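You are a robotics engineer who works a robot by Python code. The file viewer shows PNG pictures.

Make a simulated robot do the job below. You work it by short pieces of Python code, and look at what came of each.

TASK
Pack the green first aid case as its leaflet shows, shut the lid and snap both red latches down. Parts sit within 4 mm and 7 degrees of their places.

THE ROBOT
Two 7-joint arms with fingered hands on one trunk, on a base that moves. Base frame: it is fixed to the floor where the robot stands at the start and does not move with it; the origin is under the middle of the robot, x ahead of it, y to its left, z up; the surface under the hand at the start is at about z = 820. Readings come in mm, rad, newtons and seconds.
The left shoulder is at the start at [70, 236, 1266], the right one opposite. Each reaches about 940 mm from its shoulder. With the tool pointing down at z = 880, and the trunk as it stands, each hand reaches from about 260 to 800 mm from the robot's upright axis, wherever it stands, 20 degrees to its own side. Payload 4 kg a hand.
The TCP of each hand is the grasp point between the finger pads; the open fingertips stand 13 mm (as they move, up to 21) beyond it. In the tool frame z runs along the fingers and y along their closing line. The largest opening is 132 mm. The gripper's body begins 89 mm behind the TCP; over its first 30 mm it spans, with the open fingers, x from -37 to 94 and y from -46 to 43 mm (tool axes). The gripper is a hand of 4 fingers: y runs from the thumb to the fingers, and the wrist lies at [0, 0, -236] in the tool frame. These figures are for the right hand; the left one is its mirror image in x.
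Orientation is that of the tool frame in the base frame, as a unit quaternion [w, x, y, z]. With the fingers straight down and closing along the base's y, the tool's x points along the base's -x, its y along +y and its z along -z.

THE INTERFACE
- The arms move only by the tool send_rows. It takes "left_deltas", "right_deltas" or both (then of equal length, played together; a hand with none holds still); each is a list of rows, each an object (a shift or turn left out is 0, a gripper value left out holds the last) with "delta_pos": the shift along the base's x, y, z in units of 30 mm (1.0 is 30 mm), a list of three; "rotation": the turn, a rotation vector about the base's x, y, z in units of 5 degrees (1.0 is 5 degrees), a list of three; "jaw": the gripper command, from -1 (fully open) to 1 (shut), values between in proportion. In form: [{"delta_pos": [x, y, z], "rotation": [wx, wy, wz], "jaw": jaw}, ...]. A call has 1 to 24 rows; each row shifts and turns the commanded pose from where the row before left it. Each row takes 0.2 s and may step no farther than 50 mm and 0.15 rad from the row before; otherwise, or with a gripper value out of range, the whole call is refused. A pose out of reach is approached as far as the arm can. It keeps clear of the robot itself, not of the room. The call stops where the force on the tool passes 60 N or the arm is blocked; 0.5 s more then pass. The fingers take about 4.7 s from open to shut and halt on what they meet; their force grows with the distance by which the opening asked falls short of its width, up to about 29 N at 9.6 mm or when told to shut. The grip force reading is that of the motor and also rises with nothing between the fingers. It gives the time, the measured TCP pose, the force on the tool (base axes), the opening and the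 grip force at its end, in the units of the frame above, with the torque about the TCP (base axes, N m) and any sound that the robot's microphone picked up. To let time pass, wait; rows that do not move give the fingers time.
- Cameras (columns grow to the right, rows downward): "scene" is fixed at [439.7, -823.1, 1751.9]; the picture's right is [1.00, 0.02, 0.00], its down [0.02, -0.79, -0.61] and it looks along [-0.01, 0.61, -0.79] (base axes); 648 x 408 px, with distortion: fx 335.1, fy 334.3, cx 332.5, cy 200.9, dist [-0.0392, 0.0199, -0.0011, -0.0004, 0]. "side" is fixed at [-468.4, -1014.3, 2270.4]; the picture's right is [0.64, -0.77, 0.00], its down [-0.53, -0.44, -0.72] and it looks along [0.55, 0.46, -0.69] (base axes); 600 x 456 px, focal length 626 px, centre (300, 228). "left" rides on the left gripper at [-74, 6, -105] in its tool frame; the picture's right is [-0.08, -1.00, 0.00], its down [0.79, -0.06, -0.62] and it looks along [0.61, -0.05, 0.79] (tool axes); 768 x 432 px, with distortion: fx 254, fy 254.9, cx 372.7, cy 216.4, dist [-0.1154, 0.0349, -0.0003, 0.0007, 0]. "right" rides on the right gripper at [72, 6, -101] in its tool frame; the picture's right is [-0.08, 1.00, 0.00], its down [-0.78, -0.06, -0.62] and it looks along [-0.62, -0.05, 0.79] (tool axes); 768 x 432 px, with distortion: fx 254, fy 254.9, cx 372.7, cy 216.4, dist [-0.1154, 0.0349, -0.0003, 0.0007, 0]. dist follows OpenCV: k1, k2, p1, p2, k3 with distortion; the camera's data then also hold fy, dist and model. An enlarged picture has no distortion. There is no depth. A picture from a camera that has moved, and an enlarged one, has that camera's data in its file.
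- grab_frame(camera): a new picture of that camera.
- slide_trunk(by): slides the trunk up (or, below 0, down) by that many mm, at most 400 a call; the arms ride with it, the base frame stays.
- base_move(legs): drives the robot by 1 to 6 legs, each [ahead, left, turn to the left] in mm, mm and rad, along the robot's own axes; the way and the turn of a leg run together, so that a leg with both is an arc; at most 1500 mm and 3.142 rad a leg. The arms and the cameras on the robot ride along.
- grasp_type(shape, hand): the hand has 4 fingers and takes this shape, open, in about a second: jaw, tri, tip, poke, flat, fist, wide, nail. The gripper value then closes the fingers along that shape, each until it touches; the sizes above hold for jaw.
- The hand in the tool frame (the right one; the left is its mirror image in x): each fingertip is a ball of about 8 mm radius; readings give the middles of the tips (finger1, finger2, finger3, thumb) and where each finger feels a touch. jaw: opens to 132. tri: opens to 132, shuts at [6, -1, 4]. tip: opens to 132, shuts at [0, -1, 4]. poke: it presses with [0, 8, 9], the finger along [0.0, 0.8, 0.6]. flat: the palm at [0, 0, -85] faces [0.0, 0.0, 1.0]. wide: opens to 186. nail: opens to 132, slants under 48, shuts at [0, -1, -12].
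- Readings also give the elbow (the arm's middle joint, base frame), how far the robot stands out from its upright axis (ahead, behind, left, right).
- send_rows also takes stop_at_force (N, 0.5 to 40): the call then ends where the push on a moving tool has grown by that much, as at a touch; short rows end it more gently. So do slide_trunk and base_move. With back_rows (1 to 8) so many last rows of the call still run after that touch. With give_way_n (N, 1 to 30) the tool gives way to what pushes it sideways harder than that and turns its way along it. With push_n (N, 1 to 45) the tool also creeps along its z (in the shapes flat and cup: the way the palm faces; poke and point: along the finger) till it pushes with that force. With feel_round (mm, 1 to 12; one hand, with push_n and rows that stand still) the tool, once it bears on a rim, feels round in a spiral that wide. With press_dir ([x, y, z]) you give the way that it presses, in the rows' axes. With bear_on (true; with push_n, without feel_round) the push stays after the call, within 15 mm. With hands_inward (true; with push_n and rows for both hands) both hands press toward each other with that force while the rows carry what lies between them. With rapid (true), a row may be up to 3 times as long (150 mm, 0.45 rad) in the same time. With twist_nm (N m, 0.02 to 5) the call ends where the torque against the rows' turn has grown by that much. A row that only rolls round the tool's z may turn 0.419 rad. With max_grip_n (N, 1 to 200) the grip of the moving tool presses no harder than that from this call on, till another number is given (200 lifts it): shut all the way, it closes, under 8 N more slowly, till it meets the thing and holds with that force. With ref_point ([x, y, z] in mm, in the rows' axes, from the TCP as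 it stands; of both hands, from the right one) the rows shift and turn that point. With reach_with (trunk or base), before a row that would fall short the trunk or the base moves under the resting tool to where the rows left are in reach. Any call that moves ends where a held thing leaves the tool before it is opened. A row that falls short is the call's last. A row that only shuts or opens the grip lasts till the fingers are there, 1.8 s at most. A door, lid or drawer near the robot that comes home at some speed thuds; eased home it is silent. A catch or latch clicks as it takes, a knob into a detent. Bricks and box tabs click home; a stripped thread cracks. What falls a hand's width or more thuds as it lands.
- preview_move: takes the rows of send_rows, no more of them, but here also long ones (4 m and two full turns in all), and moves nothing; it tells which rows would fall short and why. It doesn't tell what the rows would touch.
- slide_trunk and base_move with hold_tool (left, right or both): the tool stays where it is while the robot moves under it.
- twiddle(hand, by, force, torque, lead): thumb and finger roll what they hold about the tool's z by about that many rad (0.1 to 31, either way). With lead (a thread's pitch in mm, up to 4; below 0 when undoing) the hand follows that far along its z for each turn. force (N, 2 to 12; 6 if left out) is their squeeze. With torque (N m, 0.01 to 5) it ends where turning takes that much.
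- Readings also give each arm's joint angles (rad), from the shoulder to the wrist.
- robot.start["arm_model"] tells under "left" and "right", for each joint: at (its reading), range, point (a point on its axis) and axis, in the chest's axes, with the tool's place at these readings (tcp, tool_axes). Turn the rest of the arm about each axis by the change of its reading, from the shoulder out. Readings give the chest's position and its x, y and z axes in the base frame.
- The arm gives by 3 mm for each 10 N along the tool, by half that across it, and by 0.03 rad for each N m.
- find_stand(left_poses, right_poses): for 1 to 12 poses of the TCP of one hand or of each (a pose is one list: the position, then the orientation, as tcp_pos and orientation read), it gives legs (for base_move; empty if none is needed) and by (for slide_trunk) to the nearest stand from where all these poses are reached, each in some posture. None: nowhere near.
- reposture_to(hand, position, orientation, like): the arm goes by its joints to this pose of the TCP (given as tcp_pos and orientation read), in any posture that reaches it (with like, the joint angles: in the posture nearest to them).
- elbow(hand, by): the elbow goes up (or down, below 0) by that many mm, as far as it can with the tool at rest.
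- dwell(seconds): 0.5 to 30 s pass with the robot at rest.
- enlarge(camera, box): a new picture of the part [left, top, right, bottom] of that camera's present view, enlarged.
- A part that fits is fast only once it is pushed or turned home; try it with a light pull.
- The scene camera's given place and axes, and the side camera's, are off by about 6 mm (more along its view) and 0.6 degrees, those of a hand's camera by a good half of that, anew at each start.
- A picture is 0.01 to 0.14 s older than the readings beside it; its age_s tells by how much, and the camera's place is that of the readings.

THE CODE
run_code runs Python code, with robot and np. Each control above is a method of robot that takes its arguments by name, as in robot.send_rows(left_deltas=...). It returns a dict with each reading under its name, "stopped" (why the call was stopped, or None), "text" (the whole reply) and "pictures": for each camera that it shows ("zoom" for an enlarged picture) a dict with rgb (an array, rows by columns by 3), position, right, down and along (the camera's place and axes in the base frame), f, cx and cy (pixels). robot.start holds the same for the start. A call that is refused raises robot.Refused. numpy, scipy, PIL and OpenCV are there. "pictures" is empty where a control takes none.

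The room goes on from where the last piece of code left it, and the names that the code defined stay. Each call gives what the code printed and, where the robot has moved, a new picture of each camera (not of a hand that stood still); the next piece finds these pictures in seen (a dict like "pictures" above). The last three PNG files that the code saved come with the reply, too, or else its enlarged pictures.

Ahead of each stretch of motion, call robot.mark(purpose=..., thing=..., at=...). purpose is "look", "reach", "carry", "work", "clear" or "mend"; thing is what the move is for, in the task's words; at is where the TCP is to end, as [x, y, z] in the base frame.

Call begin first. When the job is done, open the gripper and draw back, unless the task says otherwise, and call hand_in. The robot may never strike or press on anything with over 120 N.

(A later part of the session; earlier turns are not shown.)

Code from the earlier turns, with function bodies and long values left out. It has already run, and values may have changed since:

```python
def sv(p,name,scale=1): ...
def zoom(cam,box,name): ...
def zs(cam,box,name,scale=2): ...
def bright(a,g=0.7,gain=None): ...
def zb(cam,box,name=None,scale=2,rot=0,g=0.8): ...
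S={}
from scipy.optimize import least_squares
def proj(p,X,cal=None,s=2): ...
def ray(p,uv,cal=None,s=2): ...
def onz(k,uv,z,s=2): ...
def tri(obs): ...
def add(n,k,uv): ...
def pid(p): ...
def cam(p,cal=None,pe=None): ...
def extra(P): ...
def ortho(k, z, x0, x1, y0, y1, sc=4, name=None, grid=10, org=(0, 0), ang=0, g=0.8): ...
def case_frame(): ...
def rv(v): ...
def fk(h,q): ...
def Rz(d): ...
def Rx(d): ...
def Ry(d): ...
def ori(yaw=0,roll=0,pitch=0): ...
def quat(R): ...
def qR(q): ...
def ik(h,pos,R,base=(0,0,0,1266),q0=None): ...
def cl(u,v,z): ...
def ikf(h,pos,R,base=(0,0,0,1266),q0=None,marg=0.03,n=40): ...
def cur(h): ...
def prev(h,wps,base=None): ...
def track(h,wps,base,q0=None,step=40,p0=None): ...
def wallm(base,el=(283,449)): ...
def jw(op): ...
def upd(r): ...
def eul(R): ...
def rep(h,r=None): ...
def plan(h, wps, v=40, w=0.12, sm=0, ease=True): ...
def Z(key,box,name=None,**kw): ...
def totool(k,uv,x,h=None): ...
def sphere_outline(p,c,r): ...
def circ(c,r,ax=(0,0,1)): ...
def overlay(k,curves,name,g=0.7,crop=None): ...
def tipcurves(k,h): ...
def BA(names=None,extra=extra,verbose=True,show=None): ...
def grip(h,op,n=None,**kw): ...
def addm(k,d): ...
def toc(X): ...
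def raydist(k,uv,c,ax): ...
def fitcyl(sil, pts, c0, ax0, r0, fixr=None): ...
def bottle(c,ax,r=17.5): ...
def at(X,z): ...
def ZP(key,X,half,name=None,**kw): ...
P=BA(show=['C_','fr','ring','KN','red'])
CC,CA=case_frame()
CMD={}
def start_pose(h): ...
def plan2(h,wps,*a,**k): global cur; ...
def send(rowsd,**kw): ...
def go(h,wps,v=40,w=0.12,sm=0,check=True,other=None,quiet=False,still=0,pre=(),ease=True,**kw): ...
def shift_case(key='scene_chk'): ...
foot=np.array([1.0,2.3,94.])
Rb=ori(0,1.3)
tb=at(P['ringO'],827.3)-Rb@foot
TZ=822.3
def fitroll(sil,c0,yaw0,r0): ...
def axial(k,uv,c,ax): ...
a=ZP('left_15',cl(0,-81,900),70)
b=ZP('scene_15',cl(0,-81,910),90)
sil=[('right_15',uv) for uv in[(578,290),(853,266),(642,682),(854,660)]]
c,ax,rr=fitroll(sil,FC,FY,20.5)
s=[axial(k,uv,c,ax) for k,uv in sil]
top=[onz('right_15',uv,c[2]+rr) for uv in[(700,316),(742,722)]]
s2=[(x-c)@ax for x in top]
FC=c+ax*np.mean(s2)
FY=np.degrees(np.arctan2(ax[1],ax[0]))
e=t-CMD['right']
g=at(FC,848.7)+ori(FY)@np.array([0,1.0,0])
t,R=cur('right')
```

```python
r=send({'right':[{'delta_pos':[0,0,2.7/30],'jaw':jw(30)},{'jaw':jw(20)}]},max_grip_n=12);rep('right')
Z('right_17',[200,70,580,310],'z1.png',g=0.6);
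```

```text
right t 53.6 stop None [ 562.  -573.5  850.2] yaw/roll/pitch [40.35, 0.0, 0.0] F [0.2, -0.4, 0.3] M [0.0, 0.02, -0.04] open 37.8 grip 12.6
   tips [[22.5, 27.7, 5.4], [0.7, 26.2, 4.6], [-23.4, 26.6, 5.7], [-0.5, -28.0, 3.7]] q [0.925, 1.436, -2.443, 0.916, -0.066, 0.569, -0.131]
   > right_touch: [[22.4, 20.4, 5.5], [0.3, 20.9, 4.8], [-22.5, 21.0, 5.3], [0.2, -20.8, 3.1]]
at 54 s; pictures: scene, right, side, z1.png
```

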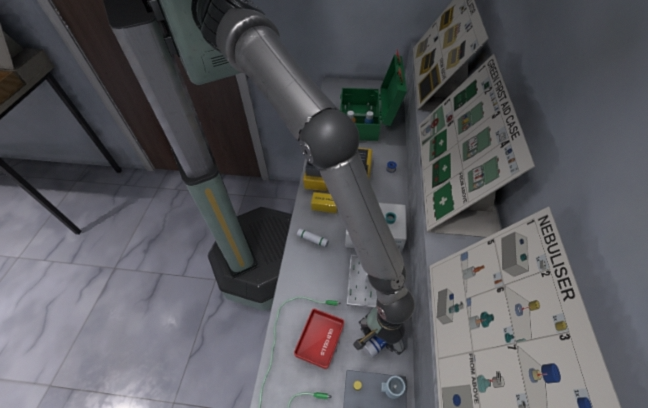

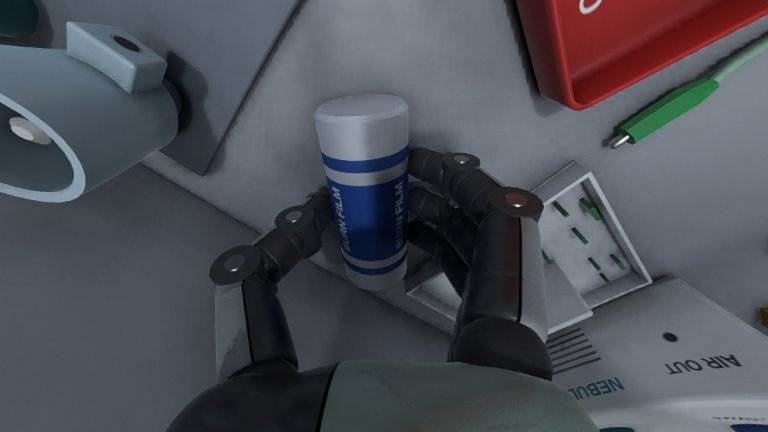

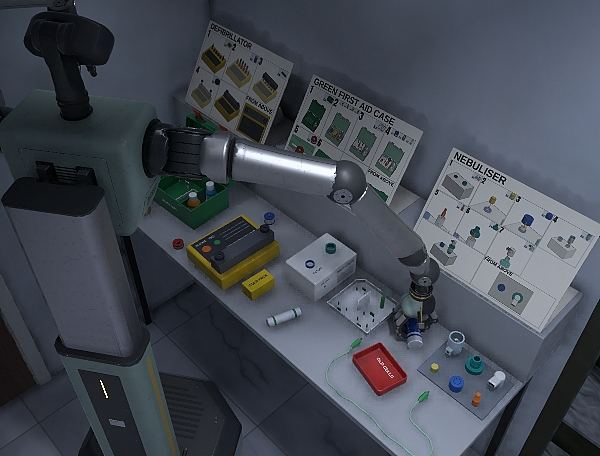

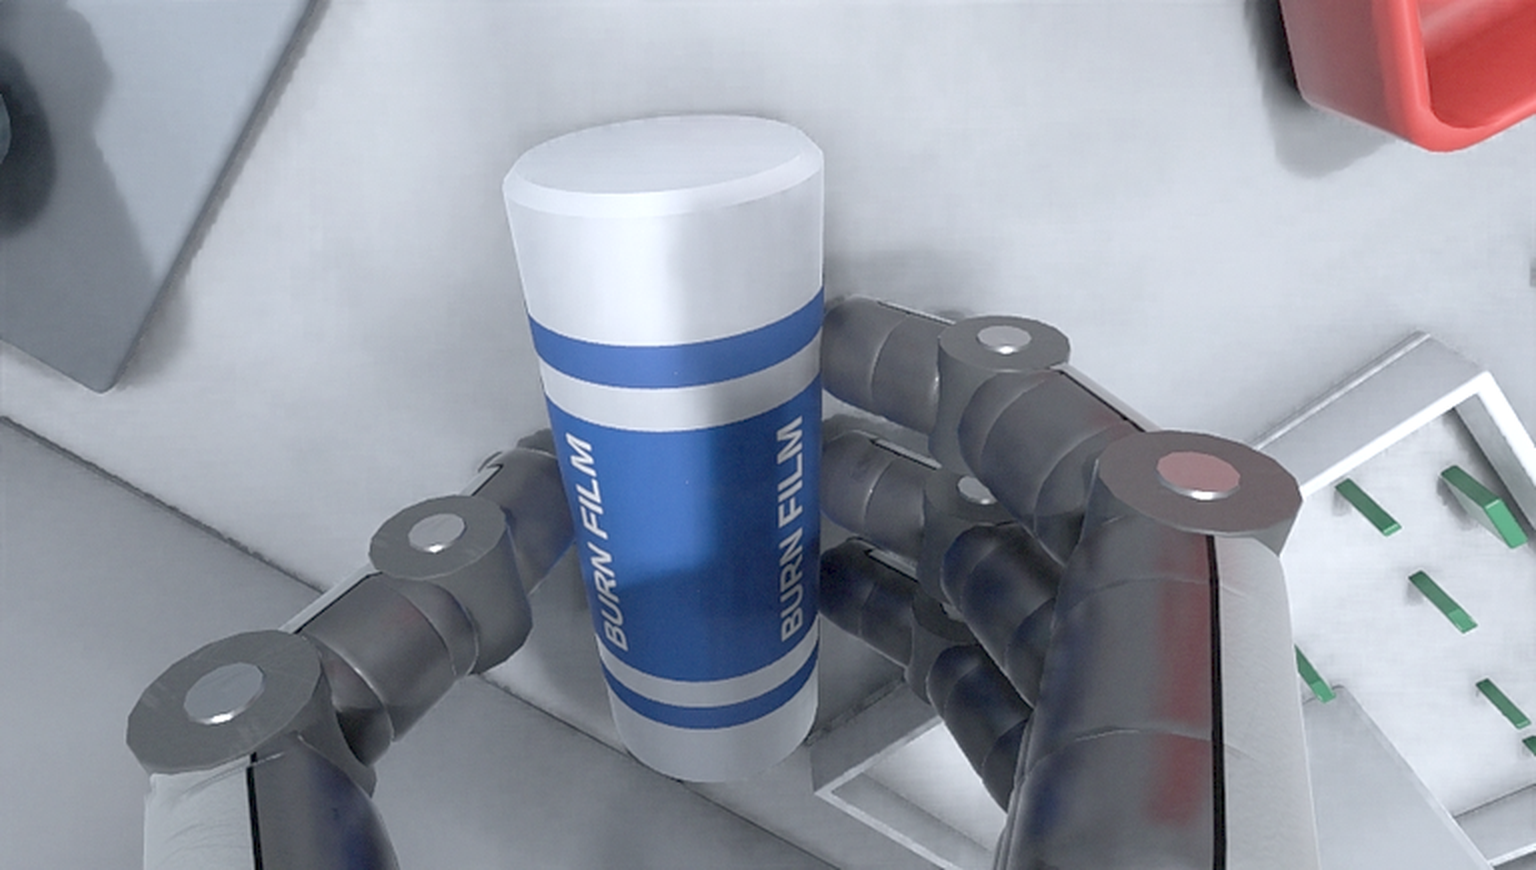

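```python
def fitheld(k,sil,band,r,half,h='right',c0=(0,0,6)):
    # sil: outline pixels; band: (pixel, axial place) on the upper surface
    t,R=S[k]['st'][h]
    def un(x): return t+R@x[:3],R@rv([0,x[3],x[4]])@np.array([1.,0,0])
    def res(x):
        c,ax=un(x);e=[raydist(k,uv,c,ax)-r for uv in sil]
        for uv,s in band:
            o,d=ray(S[k],uv);X=o+d*((c+ax*s*half-o)@ax)/(d@ax);e.append((np.linalg.norm(X-c-ax*s*half)-r)*abs(d@ax))
        return e+[x[3]*20]
    o=least_squares(res,list(c0)+[0,0]);print('res',np.round(o.fun,1).tolist());return o.x[:3],np.degrees(o.x[3:])
print(fitheld('right_17',[(505,200),(823,170),(608,690),(817,670)],[((660,345),1),((560,332),1),((790,312),1),((712,729),-1),((640,714),-1),((790,700),-1)],20.8,36.2))
J={'fd':totool('right_17',(1003,338),33),'fp':totool('right_17',(1199,472),34),'td':totool('right_17',(437,531),10.5),'tp':totool('right_17',(225,691),11.5)}
print(J)
fc=np.array([-0.3,7.0])
for th in [12,16,20,24]:
    c_,s_=np.cos(np.radians(th)),np.sin(np.radians(th));o=[]
    for n,(y,z,r_) in {'ftip':(29.5,5.2,9.5),'fd':(J['fd'][1]+2,J['fd'][2],9),'fp':(J['fp'][1]+1,J['fp'][2],10),'ttip':(-31,3.7,10),'td':(J['td'][1],J['td'][2],10)}.items():
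        y-=fc[0];hh=fc[1]-z;o.append((n,round(y*c_-hh*s_+np.sign(y)*r_,1),round(20.8+y*s_+hh*c_,1)))
    print(th,o)
```

```text
res [0.0, 0.0, -0.0, -0.1, 0.1, -0.1, -0.1, -0.0, -0.0, 0.0, 0.0]
(array([-1.6,  1.3,  6. ]), array([0.1, 0. ]))
{'fd': array([ 33. ,  41.4, -16.3]), 'fp': array([ 34. ,  49.6, -48. ]), 'td': array([ 10.5, -33.5, -17.5]), 'tp': array([ 11.5, -50. , -46.6])}
12 [('ftip', np.float64(38.3), np.float64(28.8)), ('fd', np.float64(46.9), np.float64(52.6)), ('fp', np.float64(48.4), np.float64(85.2)), ('ttip', np.float64(-40.7), np.float64(17.6)), ('td', np.float64(-47.5), np.float64(37.9))]
16 [('ftip', np.float64(37.6), np.float64(30.7)), ('fd', np.float64(44.6), np.float64(55.2)), ('fp', np.float64(43.8), np.float64(87.7)), ('ttip', np.float64(-40.4), np.float64(15.5)), ('td', np.float64(-48.6), np.float64(35.2))]
20 [('ftip', np.float64(36.9), np.float64(32.7)), ('fd', np.float64(42.1), np.float64(57.6)), ('fp', np.float64(39.1), np.float64(89.9)), ('ttip', np.float64(-40.0), np.float64(13.4)), ('td', np.float64(-49.5), np.float64(32.5))]
24 [('ftip', np.float64(36.0), np.float64(34.6)), ('fd', np.float64(39.5), np.float64(59.8)), ('fp', np.float64(34.2), np.float64(91.7)), ('ttip', np.float64(-39.4), np.float64(11.3)), ('td', np.float64(-50.2), np.float64(29.7))]
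at 54 s; pictures: none, as the robot has not moved
```

```python
fc=np.array([-1.6,1.0,6.3]);cy=np.degrees(CA);Rf=ori(cy,22)
slot=(P['stopF']+P['stopB'])/2;print(toc(slot),toc(np.mean([P[n] for n in['pinBL','pinBR','pinFL','pinFR']],0)))
tb=cl(-3.6,72-4,874)-Rf@fc
t,R=cur('right')
robot.mark(purpose='carry',thing='burn film roll',at=(cl(-3.6,72,847)-Rf@fc).tolist())
r=go('right',[(t+[0,0,50],None),([535,-400,990],ori(30,4)),([525,200,995],ori(0,20)),(at(tb,965),Rf),(at(tb,945),Rf)],v=48,sm=12,still=0)
Z('right_18',[200,50,580,290])
def casecurves(): return [[P[n] for n in['frFL','frFR','frBR','frBL','frFL']],[P[n] for n in['C_FL','C_FR','C_BR','C_BL','C_FL']],[P[n] for n in['pinFL','stopF','pinFR','pinBR','stopB','pinBL','pinFL']]]
t,R=cur('right')
overlay('right_18',casecurves()+[circ(t+R@(fc+[s,0,0]),20.8,R[:,0]) for s in(-36.2,36.2)],'z1.png');
print(toc(t+R@fc))
```

```text
[ -3.7  72.3 843. ] [ -3.8  72.1 847.3]
24 rows; target [535.5 391.  945. ] cmd [535.9 391.6 945. ]
right t 59.6 stop None [534.9 389.8 946.2] yaw/roll/pitch [-2.84, 22.03, 0.2] F [0.3, 0.3, -1.5] M [0.06, 0.01, -0.02] open 37.8 grip 11.9
   tips [[22.5, 27.7, 5.4], [0.7, 26.2, 4.6], [-23.4, 26.6, 5.7], [-0.5, -28.0, 3.7]] q [1.23, 0.234, -1.66, 1.312, -0.918, -0.271, 1.501]
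   > right_touch: [[22.7, 20.7, 5.8], [-0.3, 20.6, 4.8], [-22.9, 21.2, 4.7], [0.0, -21.5, 2.7]]
[ -4.1  66.8 940.7]
at 60 s; pictures: scene, right, side, z1.png
```

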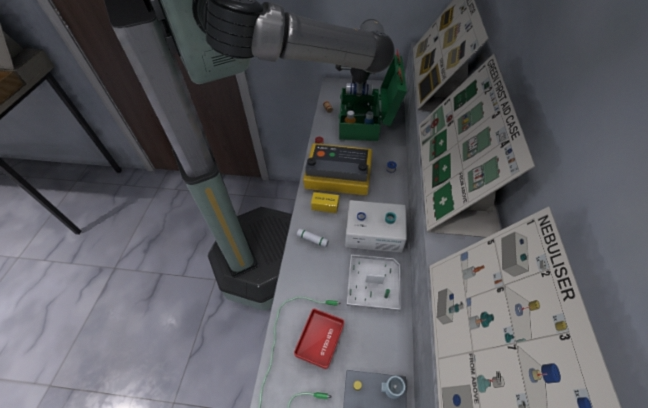

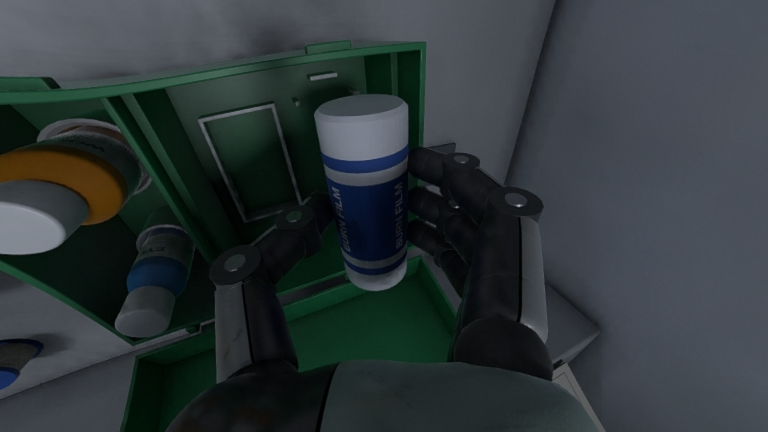

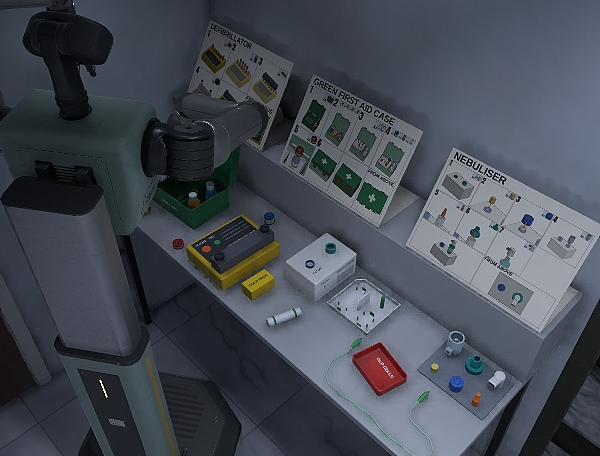

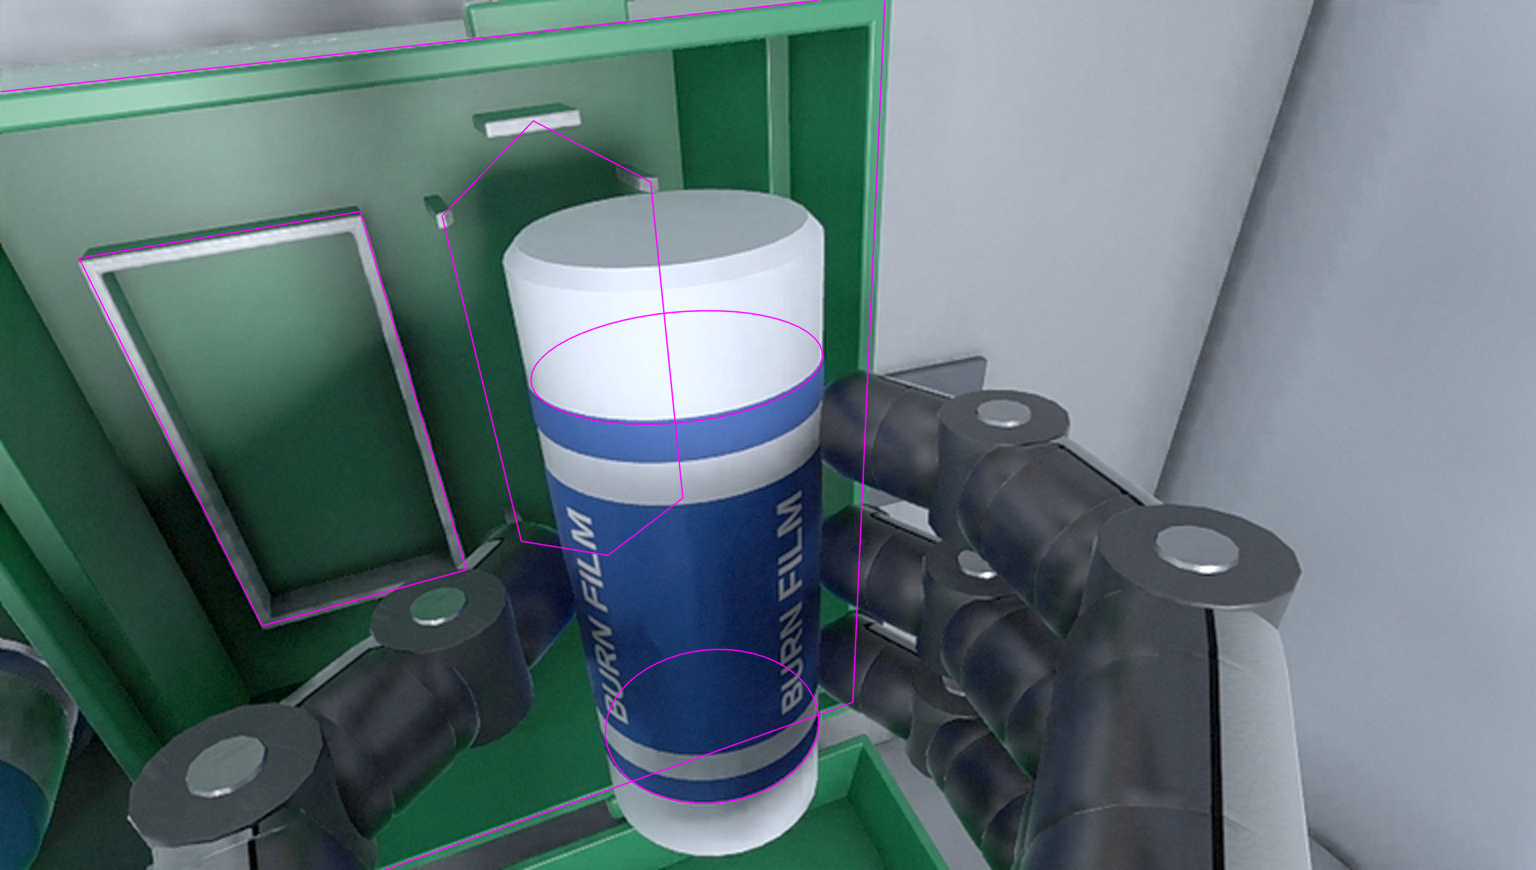

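```python
tb=cl(-3.5,71,869)-Rf@fc
r=go('right',[(cl(-3.5,69,900)-Rf@fc,Rf),(tb,Rf)],v=14)
Z('right_19',[200,50,580,290])
t,R=cur('right')
overlay('right_19',casecurves(),'z1.png');
print(toc(t+R@fc))
ZP('scene_19',cl(0,60,860),80,'z2.png');
```

```text
7 rows; target [535.7 393.9 874.5] cmd [536.  394.4 874.2]
right t 61.3 stop None [534.3 396.  873.5] yaw/roll/pitch [-2.65, 21.79, -0.19] F [0.4, 0.1, -1.5] M [0.01, 0.05, 0.01] open 37.8 grip 12.0
   tips [[22.5, 27.7, 5.4], [0.7, 26.2, 4.6], [-23.4, 26.6, 5.7], [-0.5, -28.0, 3.7]] q [1.122, 0.152, -1.709, 1.107, -0.785, -0.253, 1.368]
   > right_touch: [[22.4, 20.7, 5.0], [0.2, 21.1, 5.4], [-23.1, 20.0, 5.3], [-0.7, -20.9, 2.9]]
[ -5.  73. 868.]
at 61 s; pictures: scene, right, side, z1.png, z2.png
```

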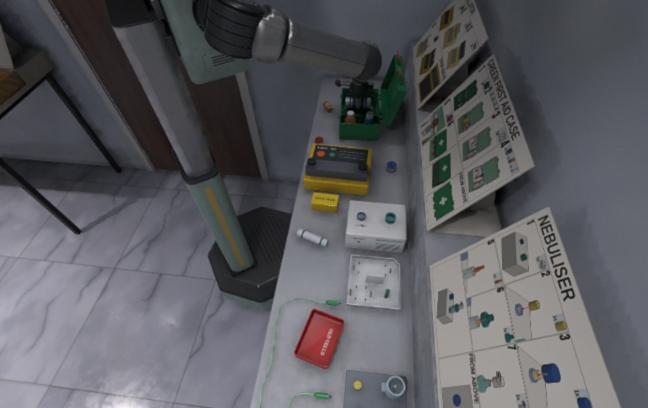

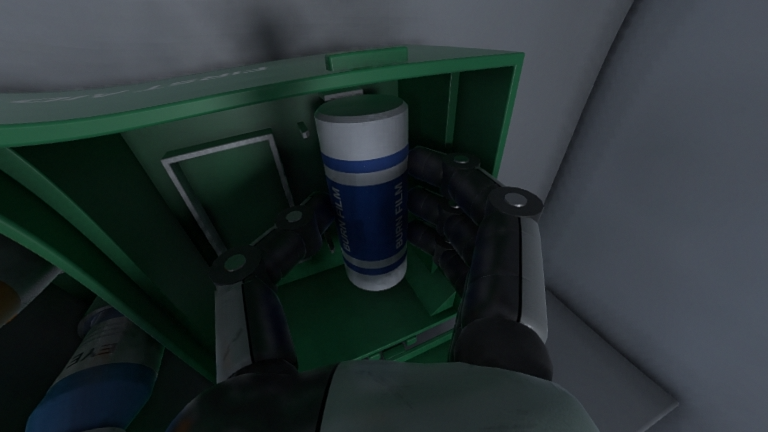

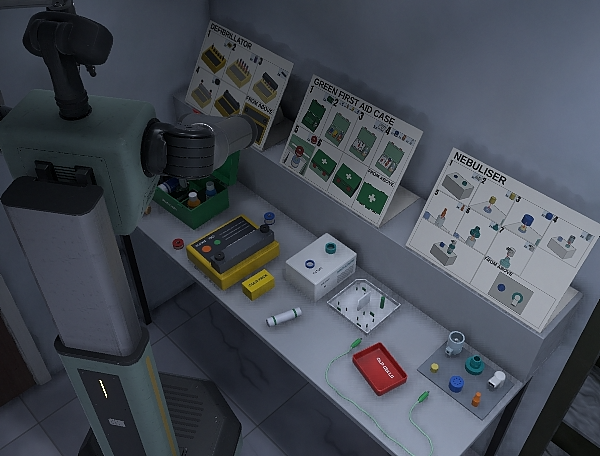

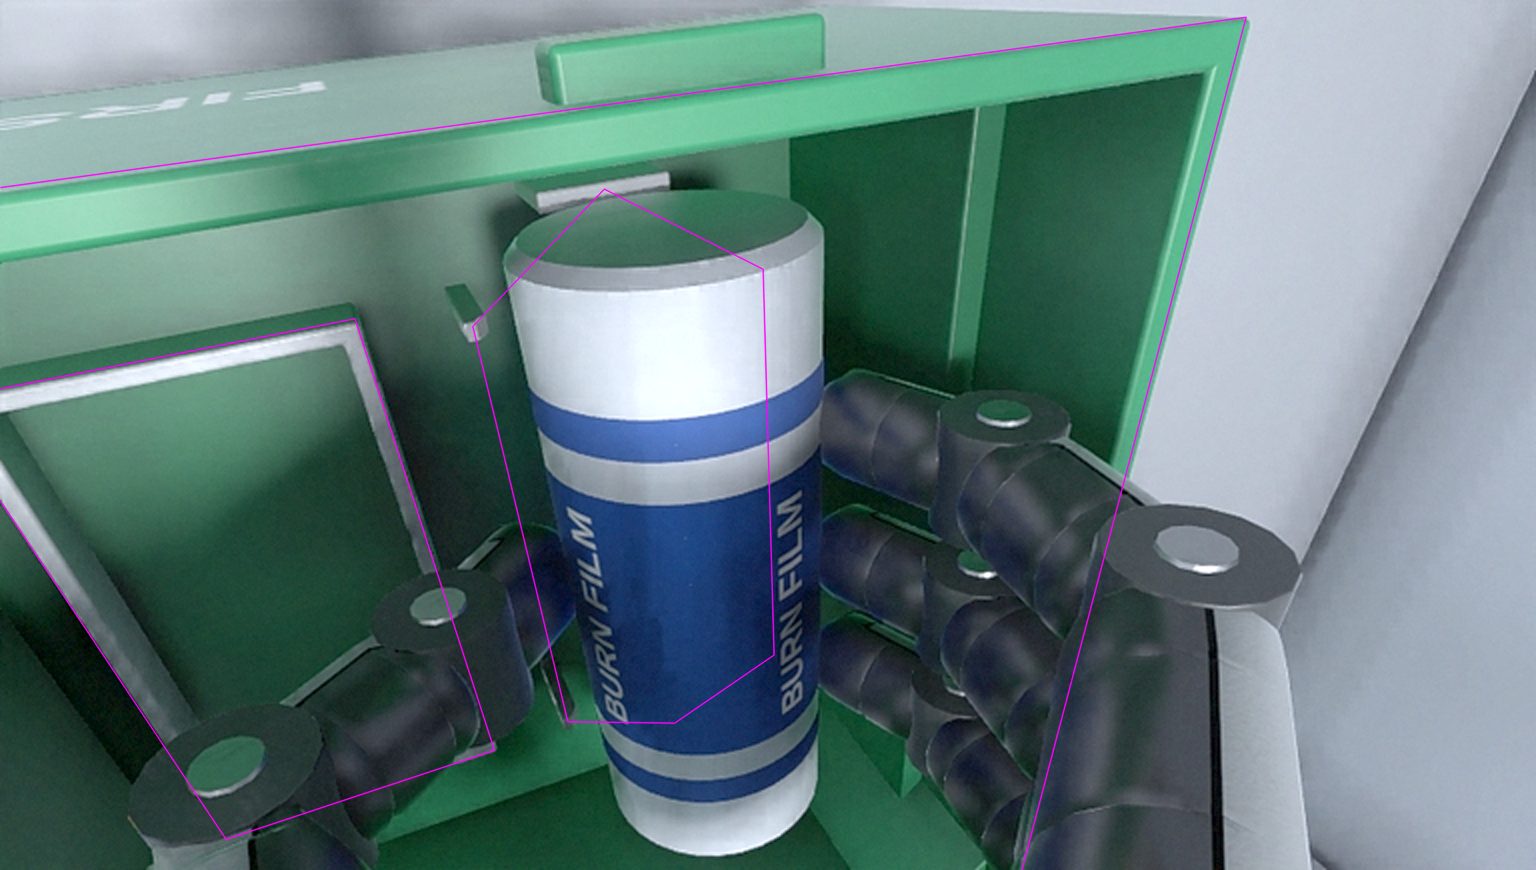

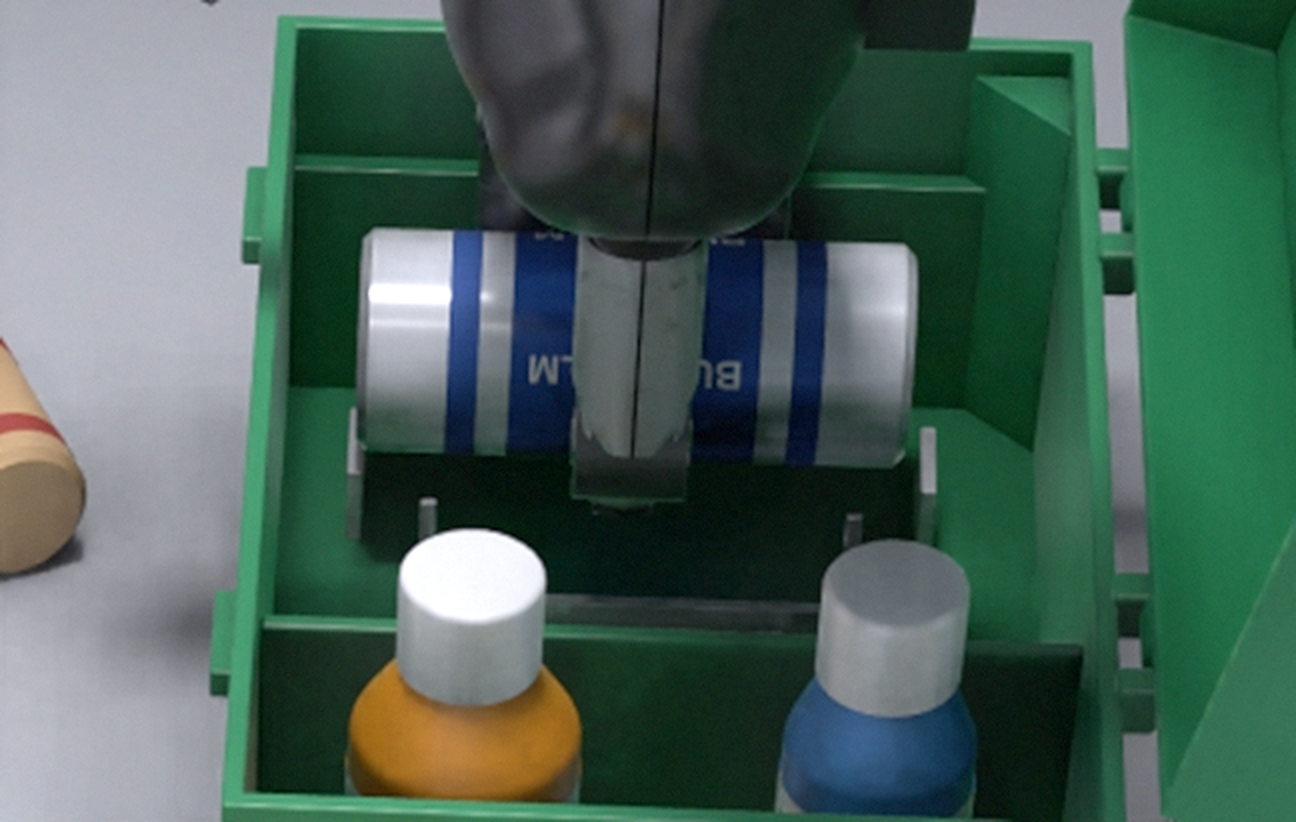

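```python
def rel(h,ds,**kw):
    r=send({h:[{'delta_pos':(np.array(d,float)/30).tolist()} for d in ds]},**kw);rep(h);return r
r=rel('right',[(1.4,-1,-2)]+[(0,0,-4)]*5,stop_at_force=4)
t,R=cur('right');print(toc(t+R@fc))
ZP('scene_20',cl(0,60,860),80,'z2.png');Z('right_20',[200,50,580,290],'z1.png',g=0.6);
```

```text
right t 63.3 stop stopped in row 6 (right hand): the force on the tool changed by as much as was asked; the commanded pose now lies on the row's line, as far along as the tool got [535.7 394.  856.5] yaw/roll/pitch [-2.63, 22.15, -0.3] F [0.4, -0.7, 0.8] M [0.07, 0.01, 0.02] open 37.8 grip 11.6
   tips [[22.5, 27.7, 5.4], [0.7, 26.2, 4.6], [-23.4, 26.6, 5.7], [-0.5, -28.0, 3.7]] q [1.103, 0.134, -1.742, 1.054, -0.738, -0.227, 1.347]
   > right_touch: [[23.4, 21.4, 5.0], [0.3, 21.3, 4.7], [-22.9, 21.1, 4.9], [-0.1, -21.6, 4.6]]
   > stopped in row 6 (right hand): the force on the tool changed by as much as was asked; the commanded pose now lies on the row's line, as far along as the tool got
[ -3.5  71.1 851.1]
at 63 s; pictures: scene, right, side, z2.png, z1.png
```

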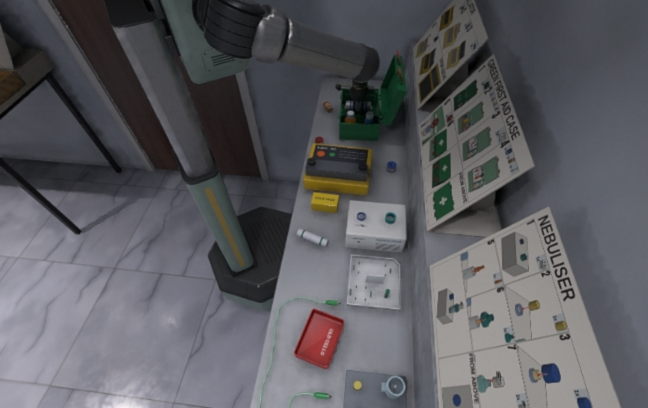

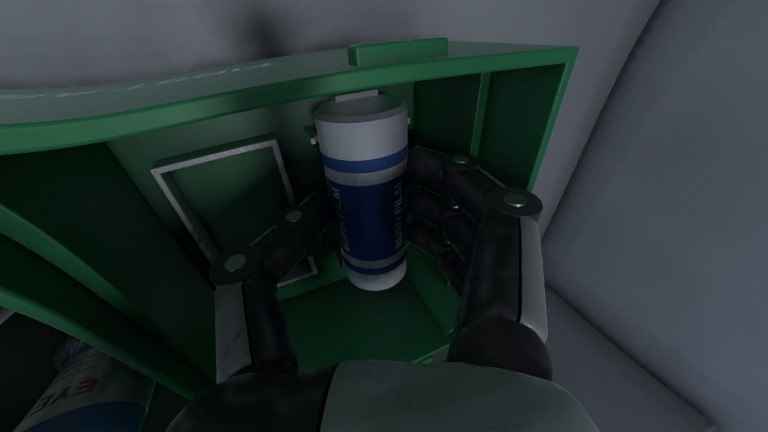

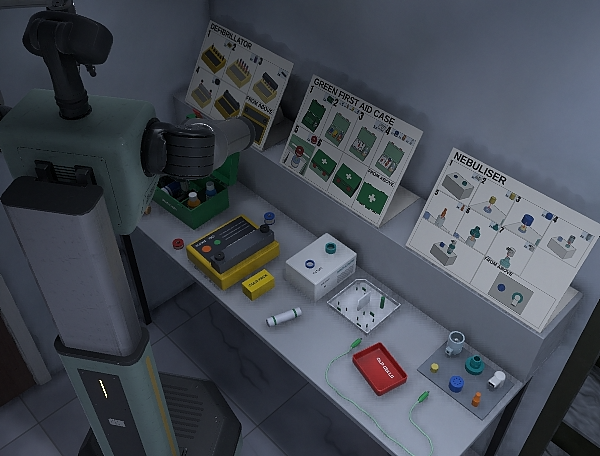

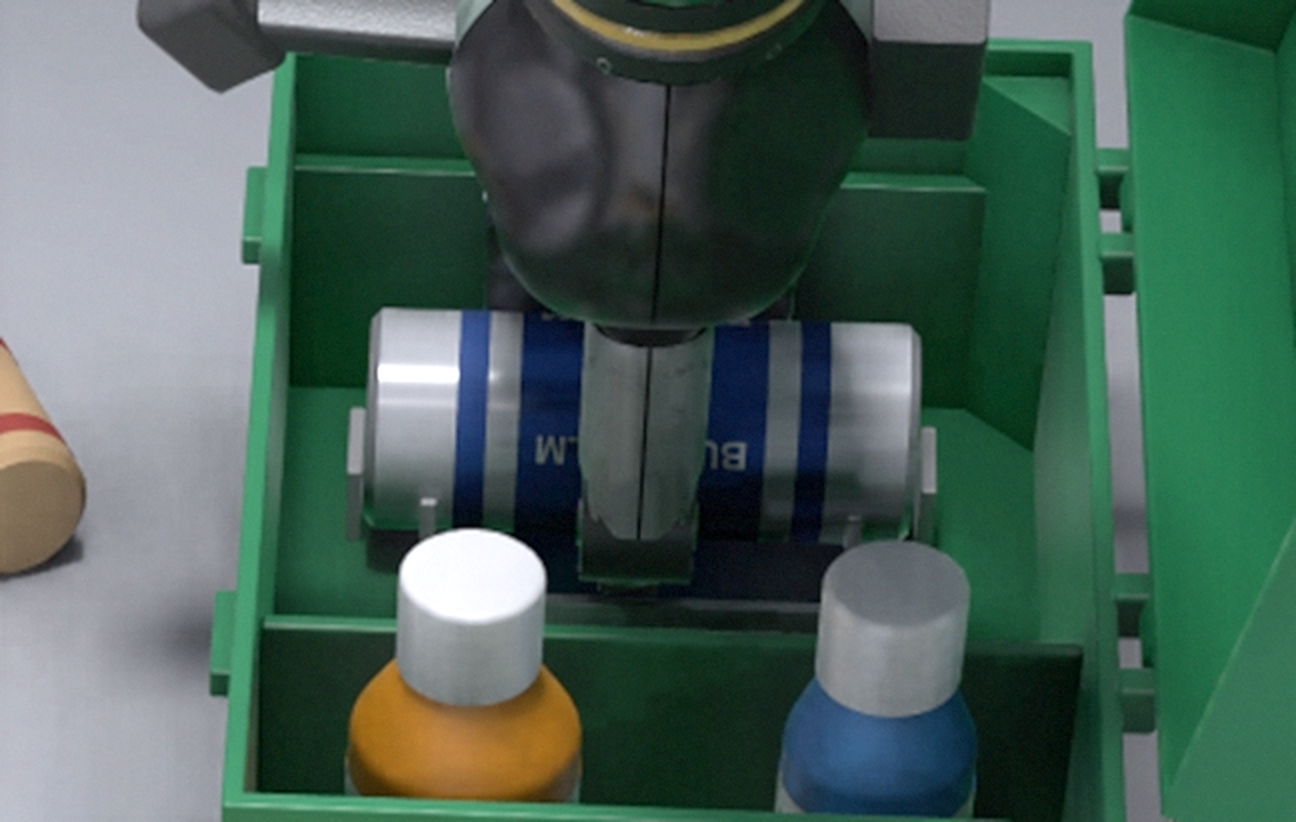

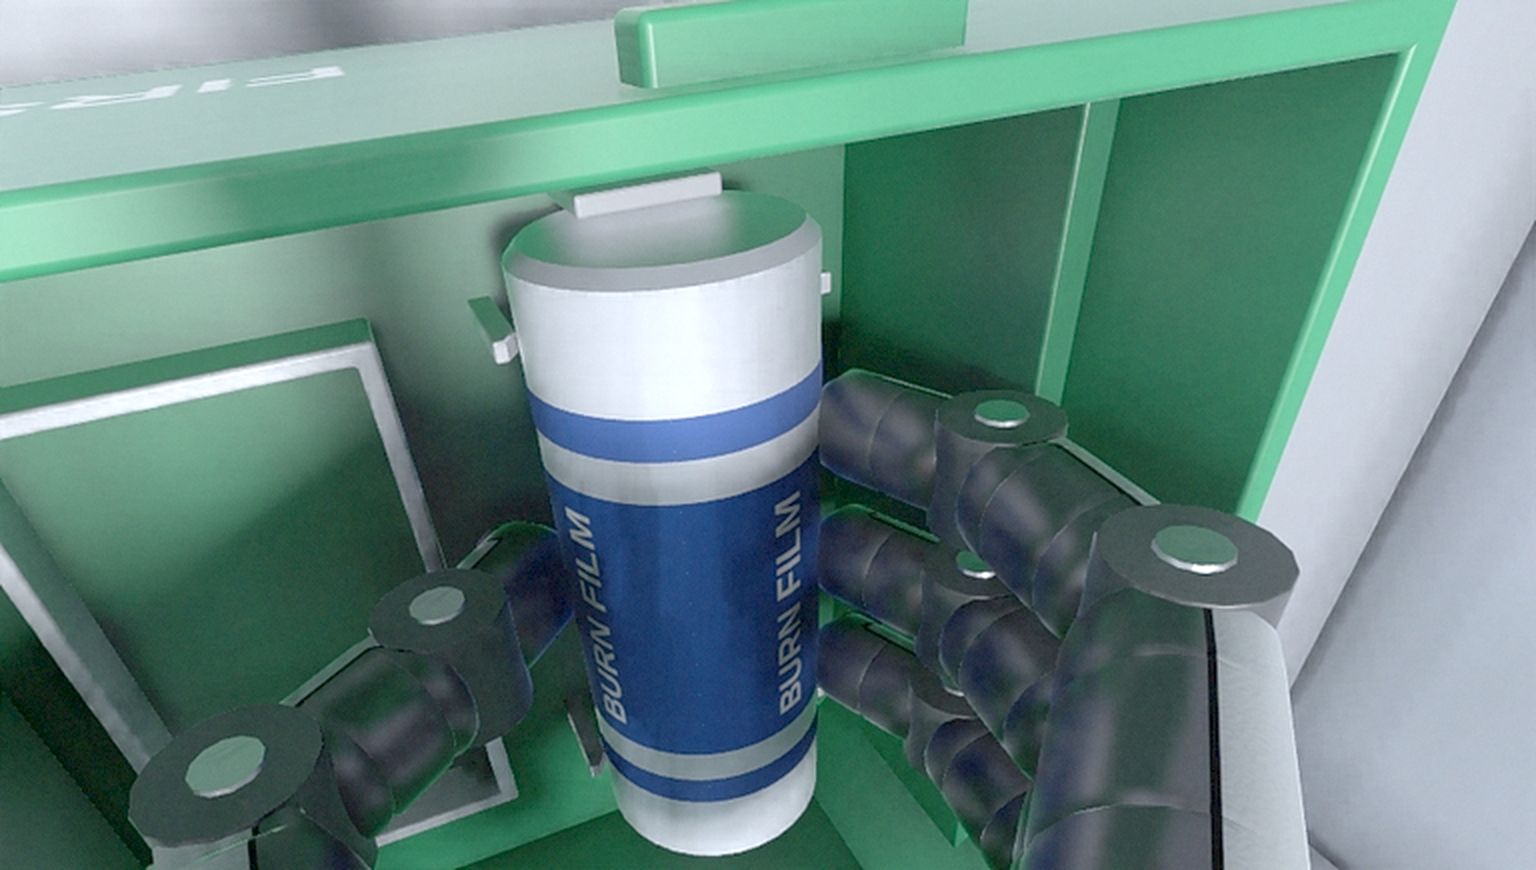

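```python
CP=np.mean([P[n] for n in['CP_FL','CP_FR','CP_BR','CP_BL']],0);d=P['CP_BR']-P['CP_FR']+P['CP_BL']-P['CP_FL'];PY=np.degrees(np.arctan2(d[1],d[0]))
print(CP,PY,np.linalg.norm(d)/2,np.linalg.norm(P['CP_FL']-P['CP_FR']))
nb=onz('right_6b',(785,472),TZ);df=onz('right_6b',(1008,552),TZ+3);print('nebuliser corner',Rz(-PY)@(nb-CP),'defib',Rz(-PY)@(df-CP))
t,R=cur('right')
robot.mark(purpose='clear',thing='burn film roll',at=(t-R[:,2]*40+[0,0,70]).tolist())
r=send({'right':[{'jaw':jw(46.5)}]});rep('right')
r=go('right',[(t-R[:,2]*36,None)],v=12,quiet=True);rep('right')
Z('right_21',[200,20,580,260],'z1.png',g=0.6);
```

```text
[ 403.7 -126.2  861.4] -8.610761683707725 87.10638712694184 46.34268379026942
nebuliser corner [ 86.6 -26.9 -39.1] defib [135.   66.6 -36.1]
right t 64.8 stop None [534.6 393.9 858. ] yaw/roll/pitch [-2.63, 22.27, -0.3] F [-0.2, -1.4, 2.9] M [0.14, -0.01, 0.02] open 45.4 grip 0.0
   tips [[23.3, 31.4, 5.4], [0.2, 30.7, 4.8], [-23.2, 30.1, 4.3], [-0.5, -30.9, 3.3]] q [1.105, 0.14, -1.74, 1.061, -0.738, -0.229, 1.347]
   > left_mean force: [0.01, 0.05, -0.01]
   > right_mean force: [0.46, -0.81, 1.75]
   > right_touch: [[22.9, 48.1, -2.8], [-0.3, 47.8, -3.1], [-23.1, 48.0, -3.1], [0.4, -39.6, 3.7]]
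right t 66.3 stop None [535.7 381.8 889.4] yaw/roll/pitch [-2.75, 22.04, -0.28] F [0.2, -0.3, -1.0] M [0.05, -0.01, 0.0] open 47.3 grip 0.1
   tips [[23.3, 31.4, 5.4], [0.2, 30.7, 4.8], [-23.2, 30.1, 4.3], [-0.2, -33.7, 4.3]] q [1.141, 0.213, -1.703, 1.208, -0.805, -0.274, 1.4]
at 66 s; pictures: scene, right, side, z1.png
```

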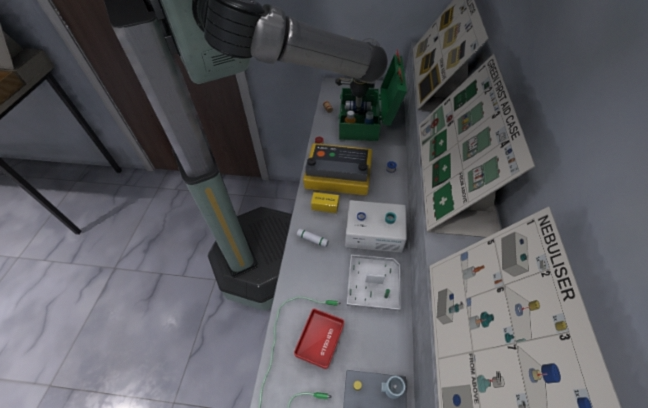

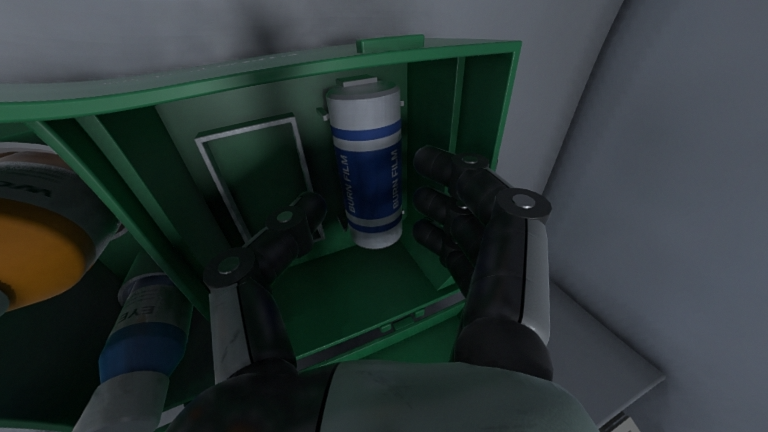

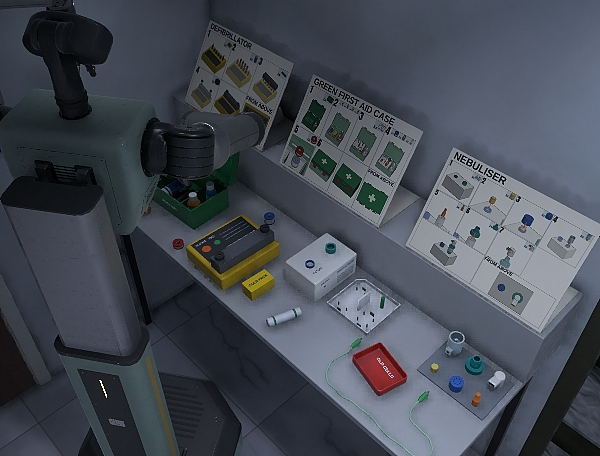

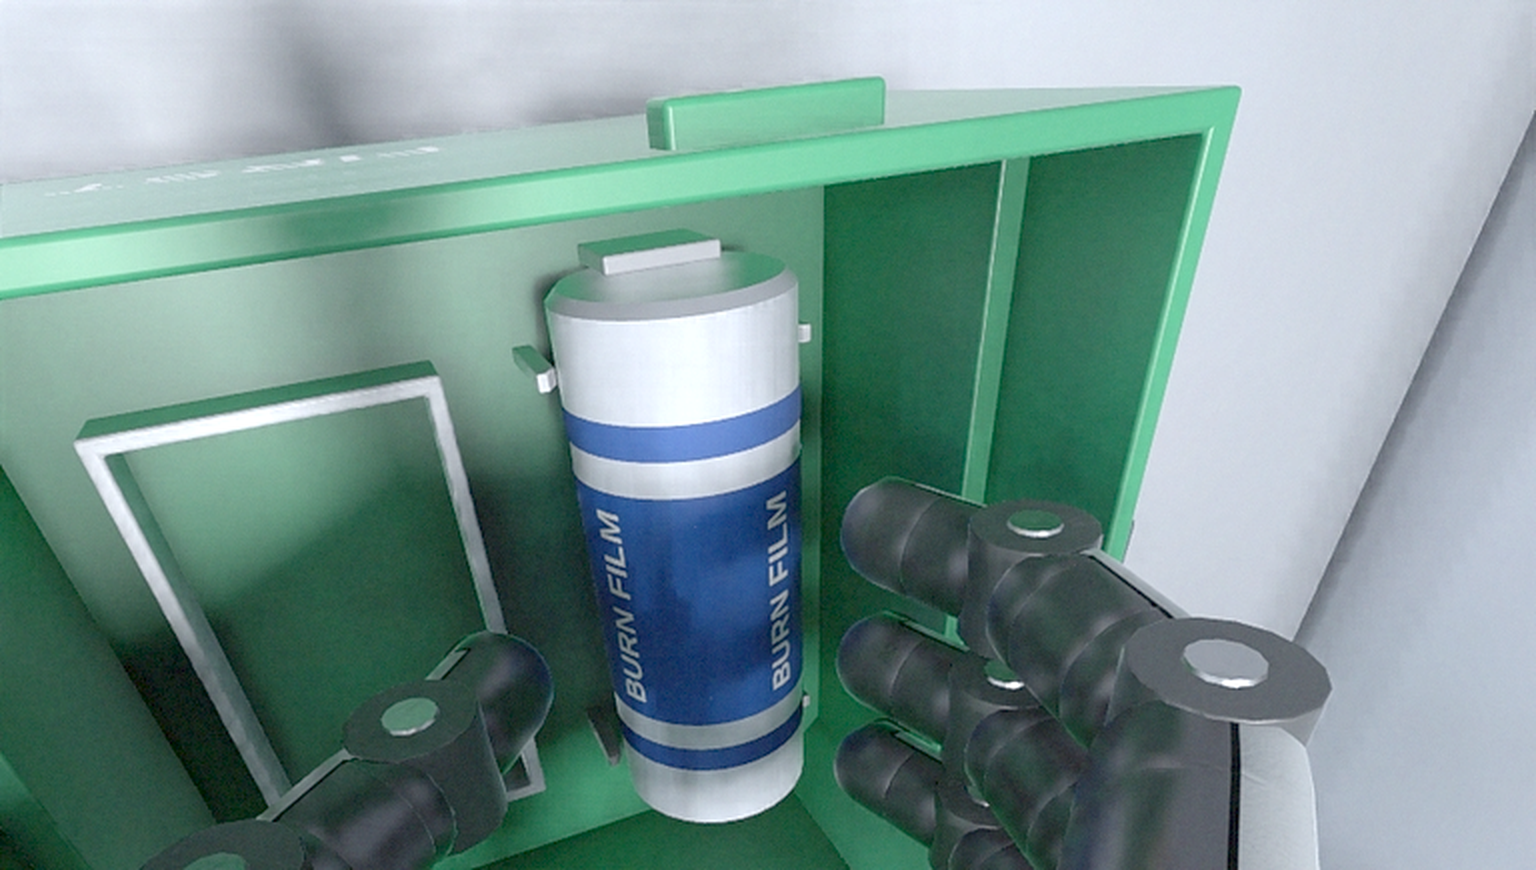

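```python
x,a=fitheld('right_21',[(547,310),(799,285),(620,735),(803,715)],[((680,426),1),((590,420),1),((780,401),1),((712,770),-1),((650,759),-1),((780,748),-1)],20.8,36.2,c0=(0,0,40))
t,R=S['right_21']['st']['right'];print('film in case',toc(t+R@x),a)
robot.mark(purpose='reach',thing='cold pack',at=at(CP,857).tolist())
Rp=ori(PY+90)
r=go('right',[(t+[0,-6,45],None),(t+[-10,-40,90],ori(8,16),106),([450,-50,985],ori(65,0)),(at(CP,960),Rp),(at(CP,898),Rp)],v=42,sm=12)
Z('right_22',[200,50,580,290])
def box(c,R,d):
    v=[c+R@(np.array(s)*d/2) for s in[(-1,-1,1),(1,-1,1),(1,1,1),(-1,1,1),(-1,-1,1),(-1,-1,-1),(1,-1,-1),(1,1,-1),(-1,1,-1),(-1,-1,-1)]];return [v,[v[1],v[6]],[v[2],v[7]],[v[3],v[8]]]
PD=np.array([87.1,46.4,39.2])
overlay('right_22',box(CP-[0,0,19.6],Rz(PY),PD),'z1.png');
print(shift_case())
```

```text
res [-0.0, -0.0, 0.4, 0.3, 0.1, 0.0, 0.0, -0.2, -0.2, 0.1, 0.2]
film in case [ -4.7  71.8 850. ] [ 0.4 -0.1]
18 rows; target [ 403.7 -126.2  898. ] cmd [ 403.6 -126.5  898. ]
right t 70.9 stop None [ 403.5 -123.8  897.5] yaw/roll/pitch [81.4, 0.07, 0.09] F [-0.5, 0.2, 0.5] M [-0.02, 0.0, 0.01] open 105.9 grip 0.1
   tips [[22.2, 60.7, 6.8], [0.4, 61.2, 4.4], [-23.6, 61.2, 5.0], [0.0, -62.9, 4.7]] q [1.15, 1.33, -2.129, 2.292, -0.798, -0.663, -0.199]
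[([-7.7, 7.7], 0.15), ([3.1, 1.5], 0.92), ([6.3, -7.7], 0.44), ([0.0, 0.0], 0.99)]
at 71 s; pictures: scene, right, side, z1.png
```

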